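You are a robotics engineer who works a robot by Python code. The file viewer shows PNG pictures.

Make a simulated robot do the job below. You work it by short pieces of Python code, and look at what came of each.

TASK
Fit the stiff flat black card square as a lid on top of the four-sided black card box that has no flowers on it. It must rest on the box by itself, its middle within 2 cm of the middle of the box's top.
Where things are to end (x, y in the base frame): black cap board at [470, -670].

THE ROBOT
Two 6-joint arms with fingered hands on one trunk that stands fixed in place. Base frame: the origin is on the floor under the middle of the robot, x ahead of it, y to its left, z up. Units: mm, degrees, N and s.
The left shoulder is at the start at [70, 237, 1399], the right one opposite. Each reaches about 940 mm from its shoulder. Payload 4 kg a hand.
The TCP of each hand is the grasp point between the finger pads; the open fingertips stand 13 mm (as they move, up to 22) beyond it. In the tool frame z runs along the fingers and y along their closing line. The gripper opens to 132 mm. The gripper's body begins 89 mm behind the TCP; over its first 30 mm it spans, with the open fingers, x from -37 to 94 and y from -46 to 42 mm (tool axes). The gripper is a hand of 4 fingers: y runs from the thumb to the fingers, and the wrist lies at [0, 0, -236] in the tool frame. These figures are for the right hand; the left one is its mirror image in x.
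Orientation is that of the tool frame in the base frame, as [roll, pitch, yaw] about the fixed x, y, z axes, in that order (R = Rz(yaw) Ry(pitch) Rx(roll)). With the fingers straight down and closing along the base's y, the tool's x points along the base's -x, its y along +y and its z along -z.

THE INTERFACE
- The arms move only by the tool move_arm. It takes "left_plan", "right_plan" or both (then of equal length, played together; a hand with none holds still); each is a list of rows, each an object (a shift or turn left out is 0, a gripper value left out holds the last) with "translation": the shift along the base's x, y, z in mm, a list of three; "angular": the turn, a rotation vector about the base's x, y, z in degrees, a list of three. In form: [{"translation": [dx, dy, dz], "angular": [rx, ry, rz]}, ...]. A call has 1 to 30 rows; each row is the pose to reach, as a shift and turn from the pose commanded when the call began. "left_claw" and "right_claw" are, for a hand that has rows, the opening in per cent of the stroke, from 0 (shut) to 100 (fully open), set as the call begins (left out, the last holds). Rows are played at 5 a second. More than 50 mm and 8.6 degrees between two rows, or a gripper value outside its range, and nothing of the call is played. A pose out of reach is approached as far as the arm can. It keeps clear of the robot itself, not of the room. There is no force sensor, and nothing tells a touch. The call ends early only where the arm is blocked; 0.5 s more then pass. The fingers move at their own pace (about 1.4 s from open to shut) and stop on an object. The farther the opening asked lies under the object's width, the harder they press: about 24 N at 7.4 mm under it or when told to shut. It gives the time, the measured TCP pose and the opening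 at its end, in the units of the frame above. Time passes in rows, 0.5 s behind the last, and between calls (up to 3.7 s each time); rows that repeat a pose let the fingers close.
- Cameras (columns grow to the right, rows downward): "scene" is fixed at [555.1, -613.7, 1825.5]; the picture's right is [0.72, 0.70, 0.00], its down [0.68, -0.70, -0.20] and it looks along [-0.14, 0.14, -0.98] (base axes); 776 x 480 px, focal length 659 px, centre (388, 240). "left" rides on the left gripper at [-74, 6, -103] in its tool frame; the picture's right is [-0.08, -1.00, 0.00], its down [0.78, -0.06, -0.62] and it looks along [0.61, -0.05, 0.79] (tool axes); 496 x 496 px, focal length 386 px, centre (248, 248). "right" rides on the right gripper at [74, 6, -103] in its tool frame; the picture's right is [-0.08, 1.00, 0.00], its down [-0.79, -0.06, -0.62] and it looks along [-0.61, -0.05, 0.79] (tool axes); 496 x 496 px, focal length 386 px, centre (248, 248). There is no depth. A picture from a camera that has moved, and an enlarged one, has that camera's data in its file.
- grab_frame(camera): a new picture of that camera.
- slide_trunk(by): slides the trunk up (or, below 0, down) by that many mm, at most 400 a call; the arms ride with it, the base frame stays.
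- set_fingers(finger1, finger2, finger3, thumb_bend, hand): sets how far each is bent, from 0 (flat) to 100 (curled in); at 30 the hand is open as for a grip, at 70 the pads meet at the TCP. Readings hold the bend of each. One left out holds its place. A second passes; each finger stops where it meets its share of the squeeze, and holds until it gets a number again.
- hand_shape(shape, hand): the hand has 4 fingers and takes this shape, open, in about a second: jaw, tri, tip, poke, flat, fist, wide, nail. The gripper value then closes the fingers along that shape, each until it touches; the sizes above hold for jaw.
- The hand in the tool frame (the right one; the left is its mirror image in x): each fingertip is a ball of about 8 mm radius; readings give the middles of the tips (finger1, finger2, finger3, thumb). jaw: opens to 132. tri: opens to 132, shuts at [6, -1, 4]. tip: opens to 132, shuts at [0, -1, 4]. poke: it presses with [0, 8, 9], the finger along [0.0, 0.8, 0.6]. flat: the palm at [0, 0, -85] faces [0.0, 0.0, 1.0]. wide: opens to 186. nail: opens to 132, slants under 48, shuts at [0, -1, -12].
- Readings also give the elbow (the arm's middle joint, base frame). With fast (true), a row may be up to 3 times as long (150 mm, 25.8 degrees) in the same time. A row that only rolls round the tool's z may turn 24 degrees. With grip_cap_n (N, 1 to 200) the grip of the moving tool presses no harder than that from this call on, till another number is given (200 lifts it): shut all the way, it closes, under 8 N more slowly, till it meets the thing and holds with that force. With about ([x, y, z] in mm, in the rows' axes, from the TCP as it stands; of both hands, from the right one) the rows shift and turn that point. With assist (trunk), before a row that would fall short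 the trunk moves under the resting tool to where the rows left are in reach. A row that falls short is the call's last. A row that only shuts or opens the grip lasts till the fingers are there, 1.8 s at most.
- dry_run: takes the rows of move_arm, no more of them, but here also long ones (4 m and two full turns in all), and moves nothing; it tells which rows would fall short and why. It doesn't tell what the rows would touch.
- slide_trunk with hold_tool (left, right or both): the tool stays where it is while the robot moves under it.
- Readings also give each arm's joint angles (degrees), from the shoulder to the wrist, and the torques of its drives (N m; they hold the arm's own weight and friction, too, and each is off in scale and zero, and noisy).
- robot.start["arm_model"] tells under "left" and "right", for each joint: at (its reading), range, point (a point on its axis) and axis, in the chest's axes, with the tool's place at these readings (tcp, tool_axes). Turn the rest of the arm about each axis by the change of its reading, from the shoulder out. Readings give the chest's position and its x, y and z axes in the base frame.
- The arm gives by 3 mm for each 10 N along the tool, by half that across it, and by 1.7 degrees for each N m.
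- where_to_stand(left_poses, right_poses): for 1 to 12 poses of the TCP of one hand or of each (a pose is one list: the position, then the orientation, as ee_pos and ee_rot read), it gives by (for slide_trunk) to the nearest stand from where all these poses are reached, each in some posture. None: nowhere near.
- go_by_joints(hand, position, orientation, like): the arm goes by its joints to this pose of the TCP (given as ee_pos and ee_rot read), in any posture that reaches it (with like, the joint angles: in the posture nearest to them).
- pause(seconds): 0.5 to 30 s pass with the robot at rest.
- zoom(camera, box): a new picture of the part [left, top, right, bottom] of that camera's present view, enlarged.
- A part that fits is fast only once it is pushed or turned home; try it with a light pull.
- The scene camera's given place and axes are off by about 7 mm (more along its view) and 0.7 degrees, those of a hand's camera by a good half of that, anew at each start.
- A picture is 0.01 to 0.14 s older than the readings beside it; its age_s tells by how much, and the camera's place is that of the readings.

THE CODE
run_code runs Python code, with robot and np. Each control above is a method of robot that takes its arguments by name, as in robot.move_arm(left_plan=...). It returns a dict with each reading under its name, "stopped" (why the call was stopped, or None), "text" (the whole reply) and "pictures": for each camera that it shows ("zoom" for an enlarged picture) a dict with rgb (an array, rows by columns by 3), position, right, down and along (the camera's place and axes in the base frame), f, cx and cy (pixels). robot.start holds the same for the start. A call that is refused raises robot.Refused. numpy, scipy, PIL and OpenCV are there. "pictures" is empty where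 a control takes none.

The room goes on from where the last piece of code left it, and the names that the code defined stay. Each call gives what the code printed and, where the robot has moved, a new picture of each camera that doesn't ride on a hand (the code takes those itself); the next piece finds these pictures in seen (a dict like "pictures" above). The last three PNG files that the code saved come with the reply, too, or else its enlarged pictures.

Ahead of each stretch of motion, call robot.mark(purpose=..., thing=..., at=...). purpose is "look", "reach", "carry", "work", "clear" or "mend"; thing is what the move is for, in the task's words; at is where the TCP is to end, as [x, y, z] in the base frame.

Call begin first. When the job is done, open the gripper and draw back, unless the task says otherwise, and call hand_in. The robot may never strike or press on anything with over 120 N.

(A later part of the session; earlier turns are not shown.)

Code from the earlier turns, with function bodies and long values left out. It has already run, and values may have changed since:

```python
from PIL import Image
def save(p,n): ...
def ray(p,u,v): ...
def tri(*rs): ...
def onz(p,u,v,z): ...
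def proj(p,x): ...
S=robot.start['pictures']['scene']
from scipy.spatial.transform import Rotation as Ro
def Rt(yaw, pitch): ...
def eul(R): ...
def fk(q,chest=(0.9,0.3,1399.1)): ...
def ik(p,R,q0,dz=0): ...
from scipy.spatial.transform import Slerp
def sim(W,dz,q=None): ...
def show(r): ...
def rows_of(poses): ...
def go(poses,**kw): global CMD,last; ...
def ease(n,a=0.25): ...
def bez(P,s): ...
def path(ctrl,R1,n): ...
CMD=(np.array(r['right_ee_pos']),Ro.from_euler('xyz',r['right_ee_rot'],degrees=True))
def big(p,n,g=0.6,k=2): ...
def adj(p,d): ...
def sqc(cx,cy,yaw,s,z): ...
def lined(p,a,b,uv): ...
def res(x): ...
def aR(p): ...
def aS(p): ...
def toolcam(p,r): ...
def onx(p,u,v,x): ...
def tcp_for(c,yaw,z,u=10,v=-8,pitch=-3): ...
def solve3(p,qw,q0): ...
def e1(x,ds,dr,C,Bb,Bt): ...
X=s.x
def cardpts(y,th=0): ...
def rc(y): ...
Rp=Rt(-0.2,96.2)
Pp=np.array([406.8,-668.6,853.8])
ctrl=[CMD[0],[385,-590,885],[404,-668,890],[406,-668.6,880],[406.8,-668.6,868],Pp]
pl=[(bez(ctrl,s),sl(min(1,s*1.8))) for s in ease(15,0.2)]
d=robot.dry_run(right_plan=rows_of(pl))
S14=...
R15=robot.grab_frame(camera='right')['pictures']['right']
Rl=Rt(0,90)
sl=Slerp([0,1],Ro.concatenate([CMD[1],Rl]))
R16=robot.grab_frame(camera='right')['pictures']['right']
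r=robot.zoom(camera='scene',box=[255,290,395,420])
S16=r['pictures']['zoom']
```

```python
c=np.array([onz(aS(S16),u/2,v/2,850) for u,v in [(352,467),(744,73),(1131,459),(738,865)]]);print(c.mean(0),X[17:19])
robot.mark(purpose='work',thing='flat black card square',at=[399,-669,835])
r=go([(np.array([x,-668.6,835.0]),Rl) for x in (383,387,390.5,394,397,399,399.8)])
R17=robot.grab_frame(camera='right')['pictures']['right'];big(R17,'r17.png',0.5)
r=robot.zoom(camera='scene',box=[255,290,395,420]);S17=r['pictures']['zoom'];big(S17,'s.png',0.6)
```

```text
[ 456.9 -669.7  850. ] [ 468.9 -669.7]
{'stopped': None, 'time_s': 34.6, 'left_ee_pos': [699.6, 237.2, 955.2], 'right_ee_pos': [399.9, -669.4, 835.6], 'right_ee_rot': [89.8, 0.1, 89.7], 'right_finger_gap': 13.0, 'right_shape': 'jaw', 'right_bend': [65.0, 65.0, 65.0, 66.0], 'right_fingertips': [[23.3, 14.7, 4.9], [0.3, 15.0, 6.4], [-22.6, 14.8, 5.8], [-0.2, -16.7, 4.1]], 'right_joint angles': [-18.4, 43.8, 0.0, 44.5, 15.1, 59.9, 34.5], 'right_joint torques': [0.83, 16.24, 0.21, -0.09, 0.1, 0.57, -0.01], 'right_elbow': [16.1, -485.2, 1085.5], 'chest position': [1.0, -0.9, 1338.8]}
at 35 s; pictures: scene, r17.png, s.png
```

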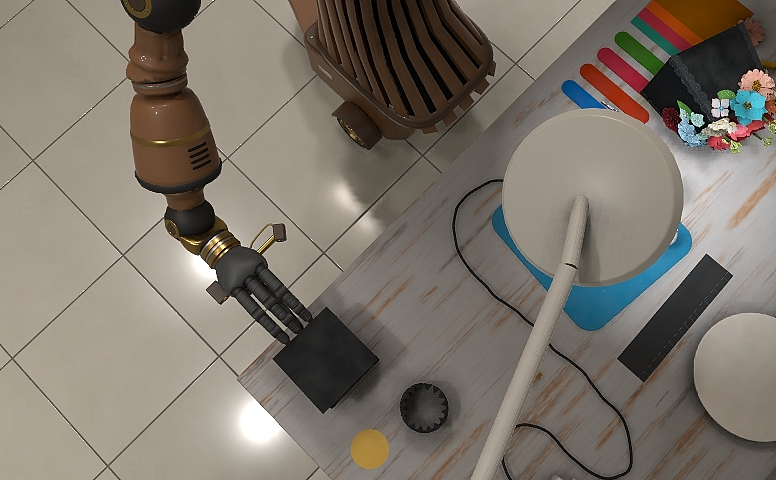

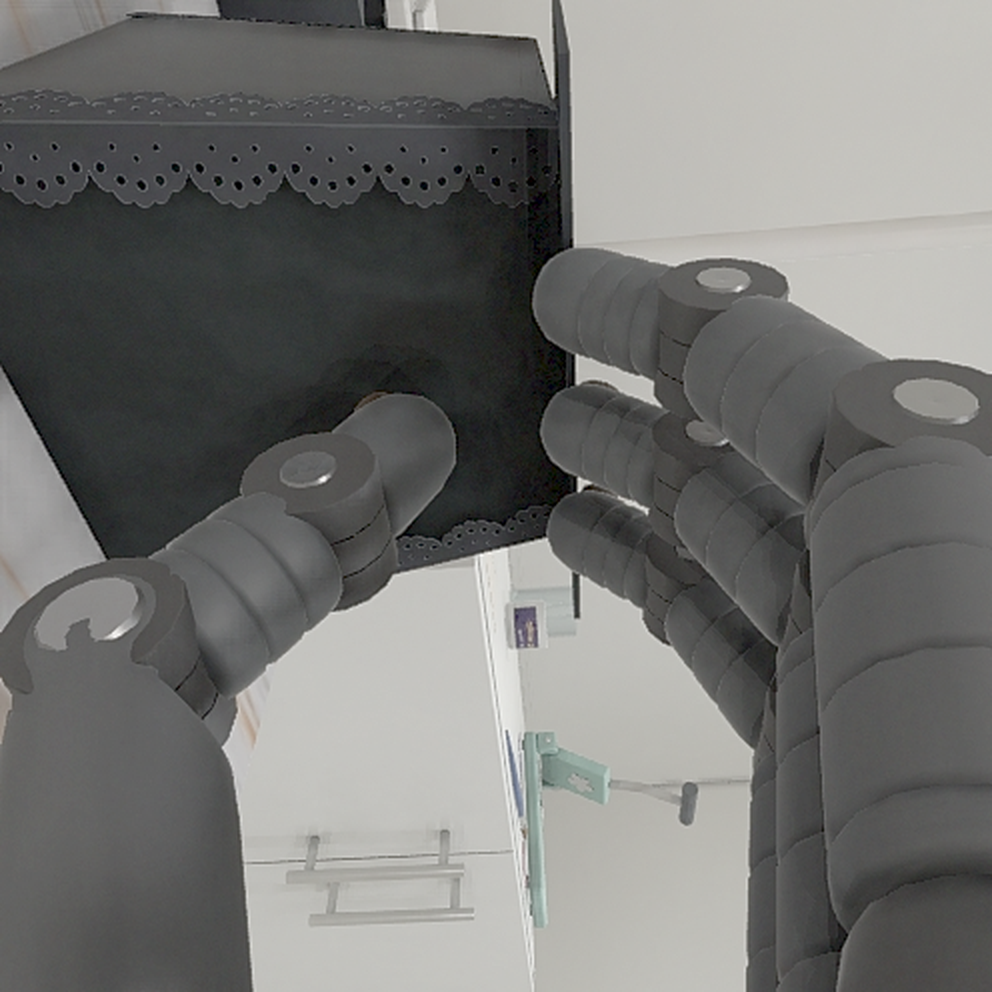

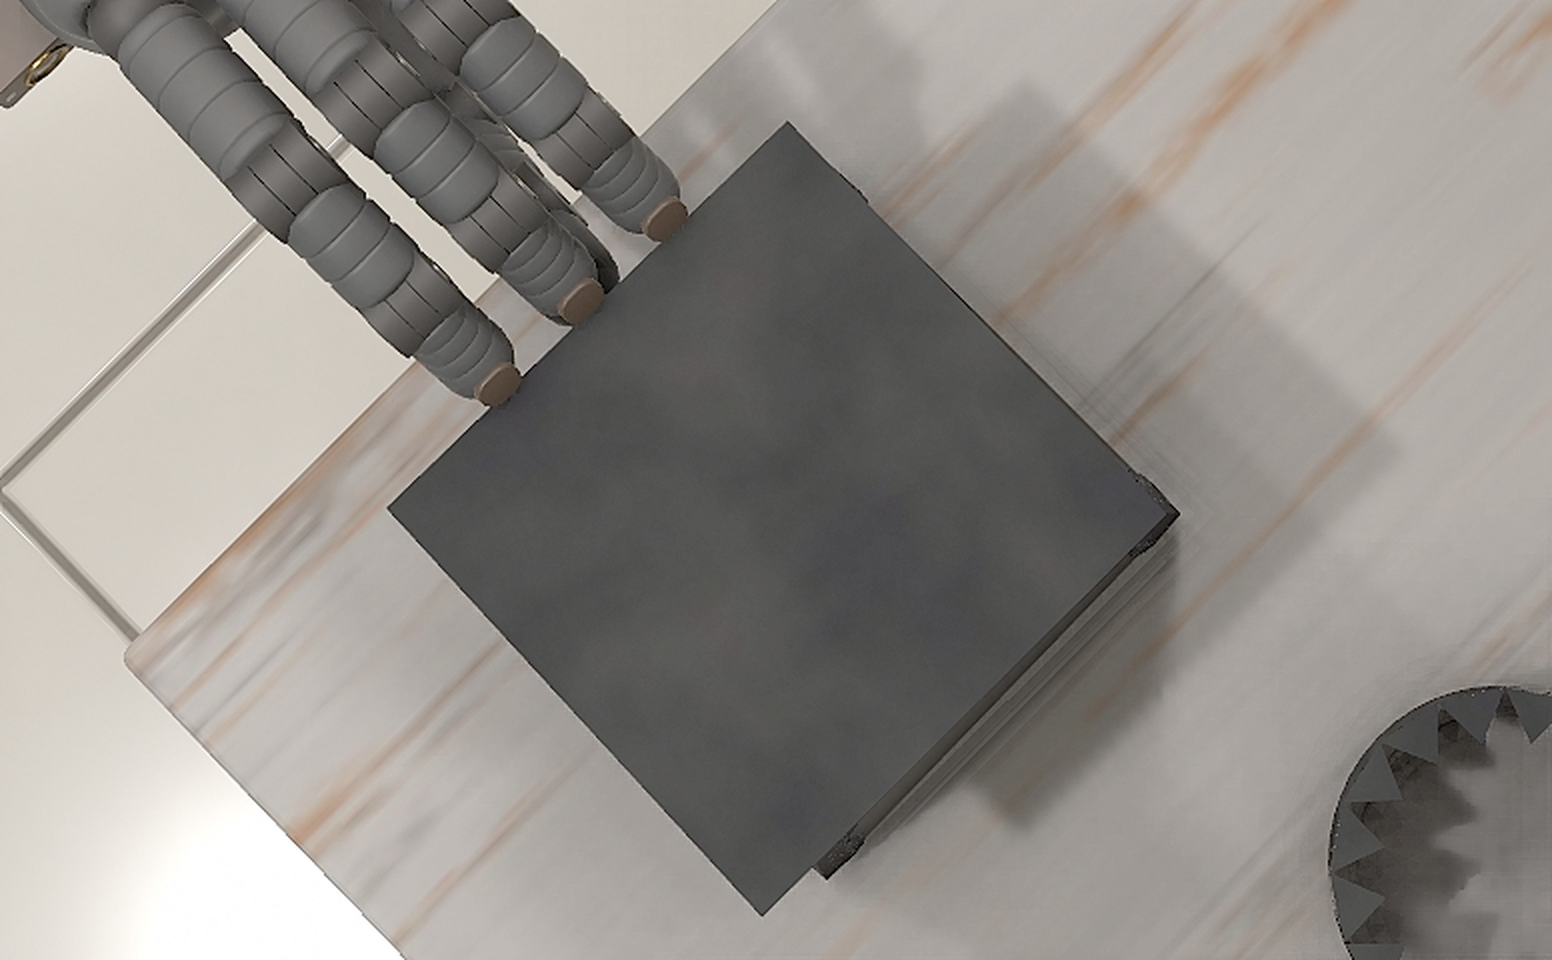

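```python
robot.mark(purpose='clear',thing='flat black card square',at=[310,-660,865])
r=go([(np.array([x,-668.6,z]),Rl) for x,z in [(398,835.3),(392,836),(380,837),(366,840)]])
r=go(path([[335,-666,850],[310,-660,865]],Rl,6),right_claw=100)
```

```text
{'stopped': None, 'time_s': 35.8, 'left_ee_pos': [700.2, 237.4, 955.7], 'right_ee_pos': [366.2, -669.7, 839.7], 'right_ee_rot': [89.8, 0.1, 89.7], 'right_finger_gap': 13.7, 'right_shape': 'jaw', 'right_bend': [65.0, 65.0, 66.0, 66.0], 'right_fingertips': [[23.3, 14.7, 4.9], [0.3, 15.0, 6.4], [-23.3, 15.2, 4.4], [-0.2, -16.7, 4.1]], 'right_joint angles': [-25.4, 45.3, 0.0, 48.9, 20.8, 61.2, 32.0], 'right_joint torques': [-0.19, 16.29, 0.17, -0.96, 0.1, 0.82, -0.03], 'right_elbow': [-11.3, -489.8, 1099.6], 'chest position': [0.6, -0.8, 1338.8]}
{'stopped': None, 'time_s': 37.2, 'left_ee_pos': [700.3, 237.4, 955.7], 'right_ee_pos': [310.3, -660.6, 865.0], 'right_ee_rot': [89.8, 0.1, 89.8], 'right_finger_gap': 131.9, 'right_shape': 'jaw', 'right_bend': [30.0, 30.0, 30.0, 30.0], 'right_fingertips': [[22.4, 74.6, 5.7], [-0.1, 72.1, 5.0], [-22.0, 74.4, 5.0], [0.3, -75.9, 4.6]], 'right_joint angles': [-41.0, 49.9, 0.0, 60.7, 34.6, 63.2, 24.5], 'right_joint torques': [-2.48, 13.38, 0.17, -1.93, -0.07, 0.9, 0.01], 'right_elbow': [-56.9, -509.3, 1147.2], 'chest position': [0.6, -0.8, 1338.8]}
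at 37 s; pictures: scene
```

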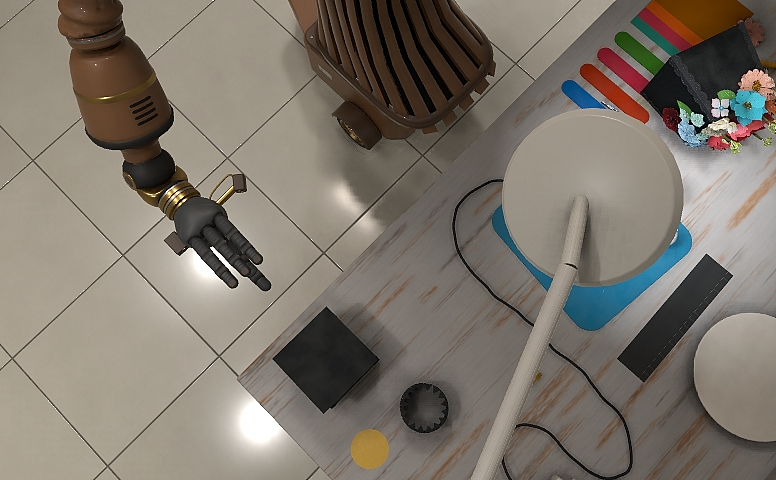

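```python
R18=robot.grab_frame(camera='right')['pictures']['right'];big(R18,'r18.png',0.5)
r=robot.zoom(camera='scene',box=[255,290,395,420]);S18=r['pictures']['zoom'];big(S18,'s.png',0.6)
Sn=robot.grab_frame(camera='scene')['pictures']['scene']
Image.fromarray(((Sn['rgb'].astype(int)+S['rgb'])//2).astype(np.uint8)).resize((1552,960),Image.LANCZOS).save('blend.png')
import cv2
g=cv2.GaussianBlur(cv2.cvtColor(S18['rgb'],cv2.COLOR_RGB2GRAY),(3,3),0)
print('expected corners if centred',np.array([proj(aS(S18),c)*2 for c in sqc(X[17],X[18],0,109.2,850)]))
```

```text
expected corners if centred [[ 393.5  508.7]
 [ 787.7  115.1]
 [1173.9  502.2]
 [ 779.2  908.6]]
at 37 s; pictures: r18.png, s.png, blend.png
```

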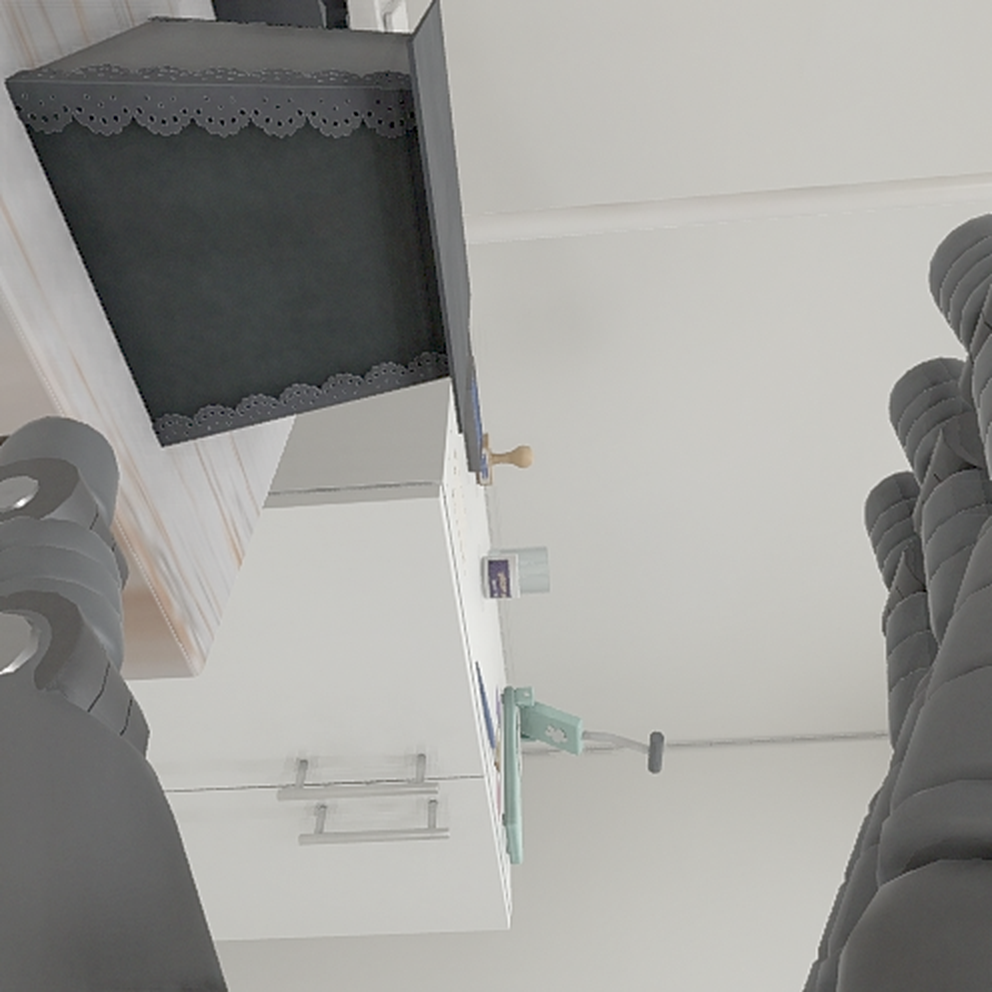

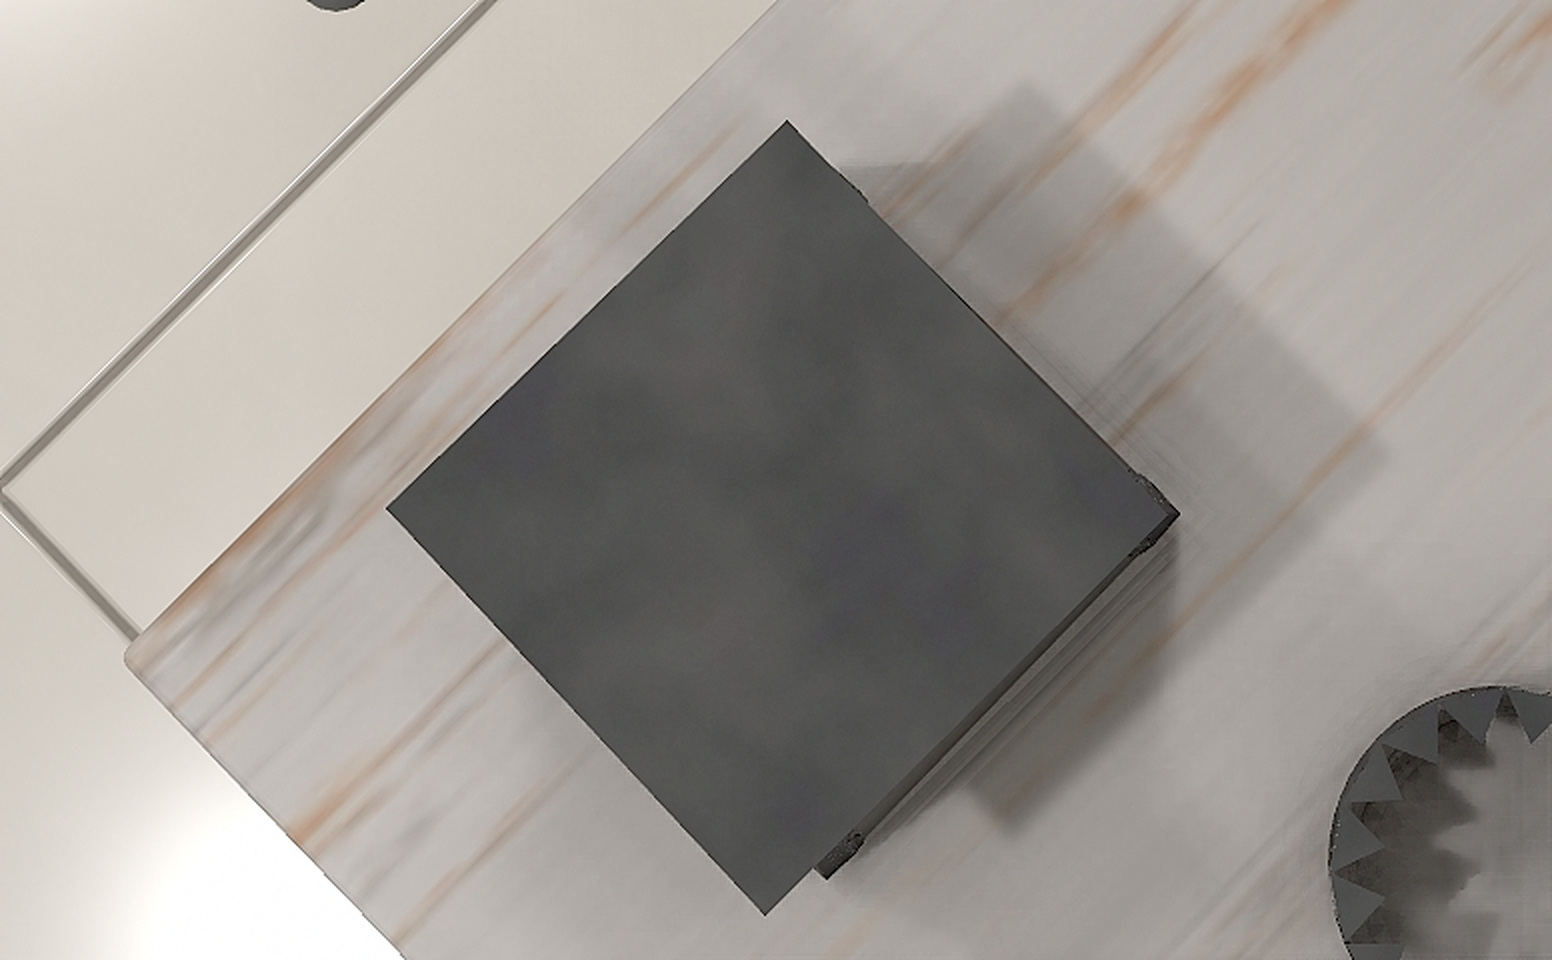

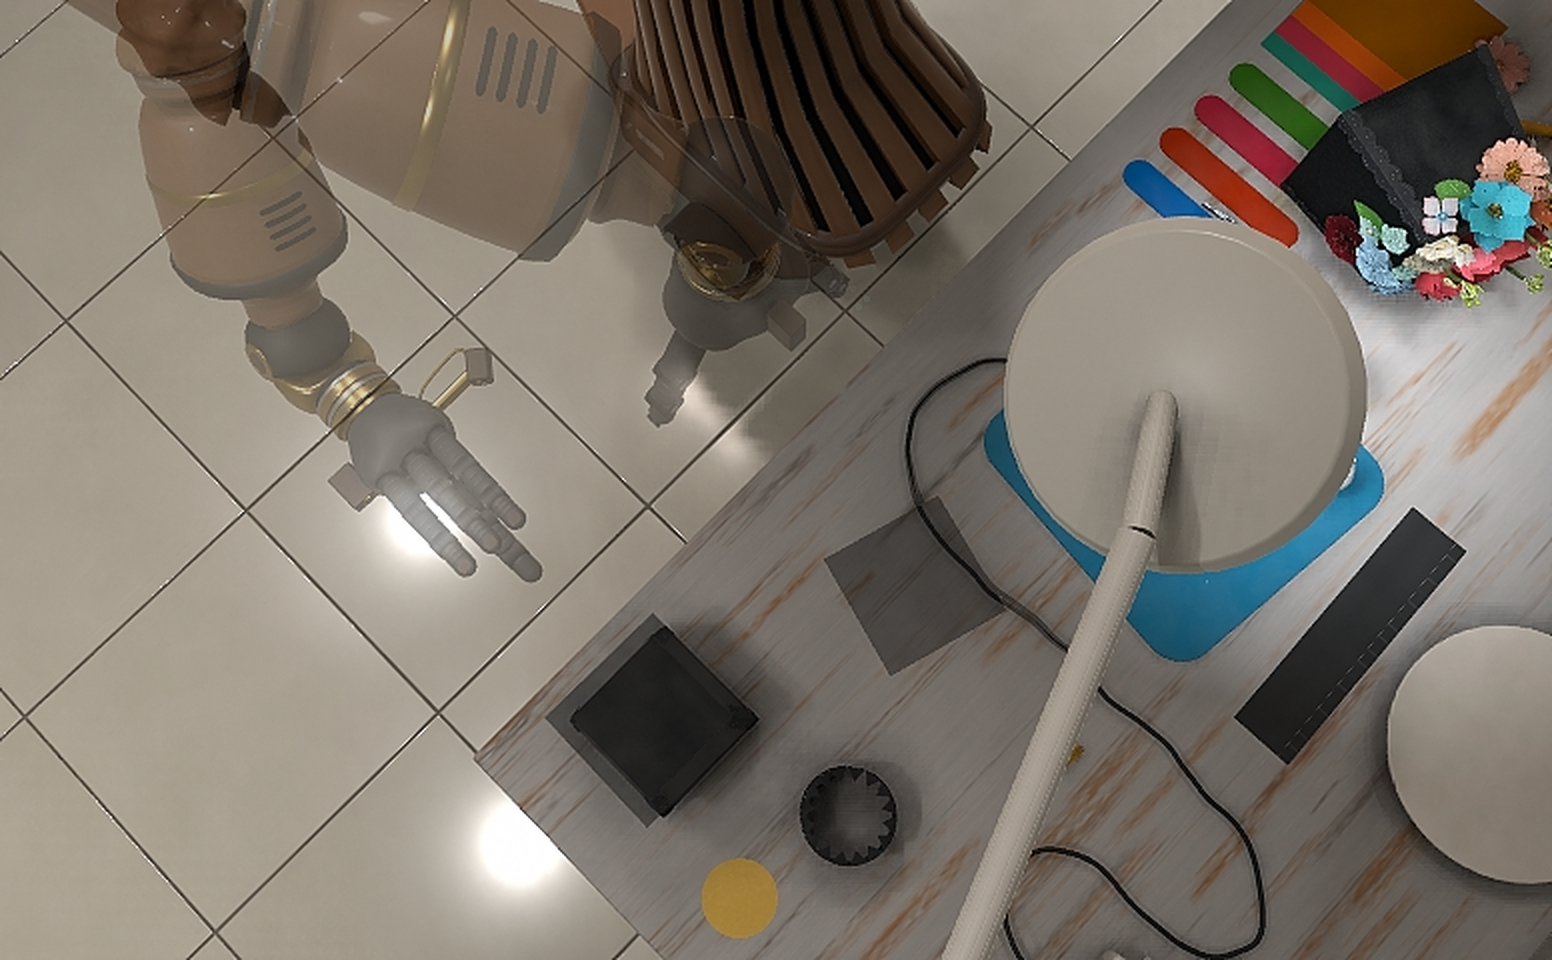

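Request:
hand_in()

```text
Handed in.
```

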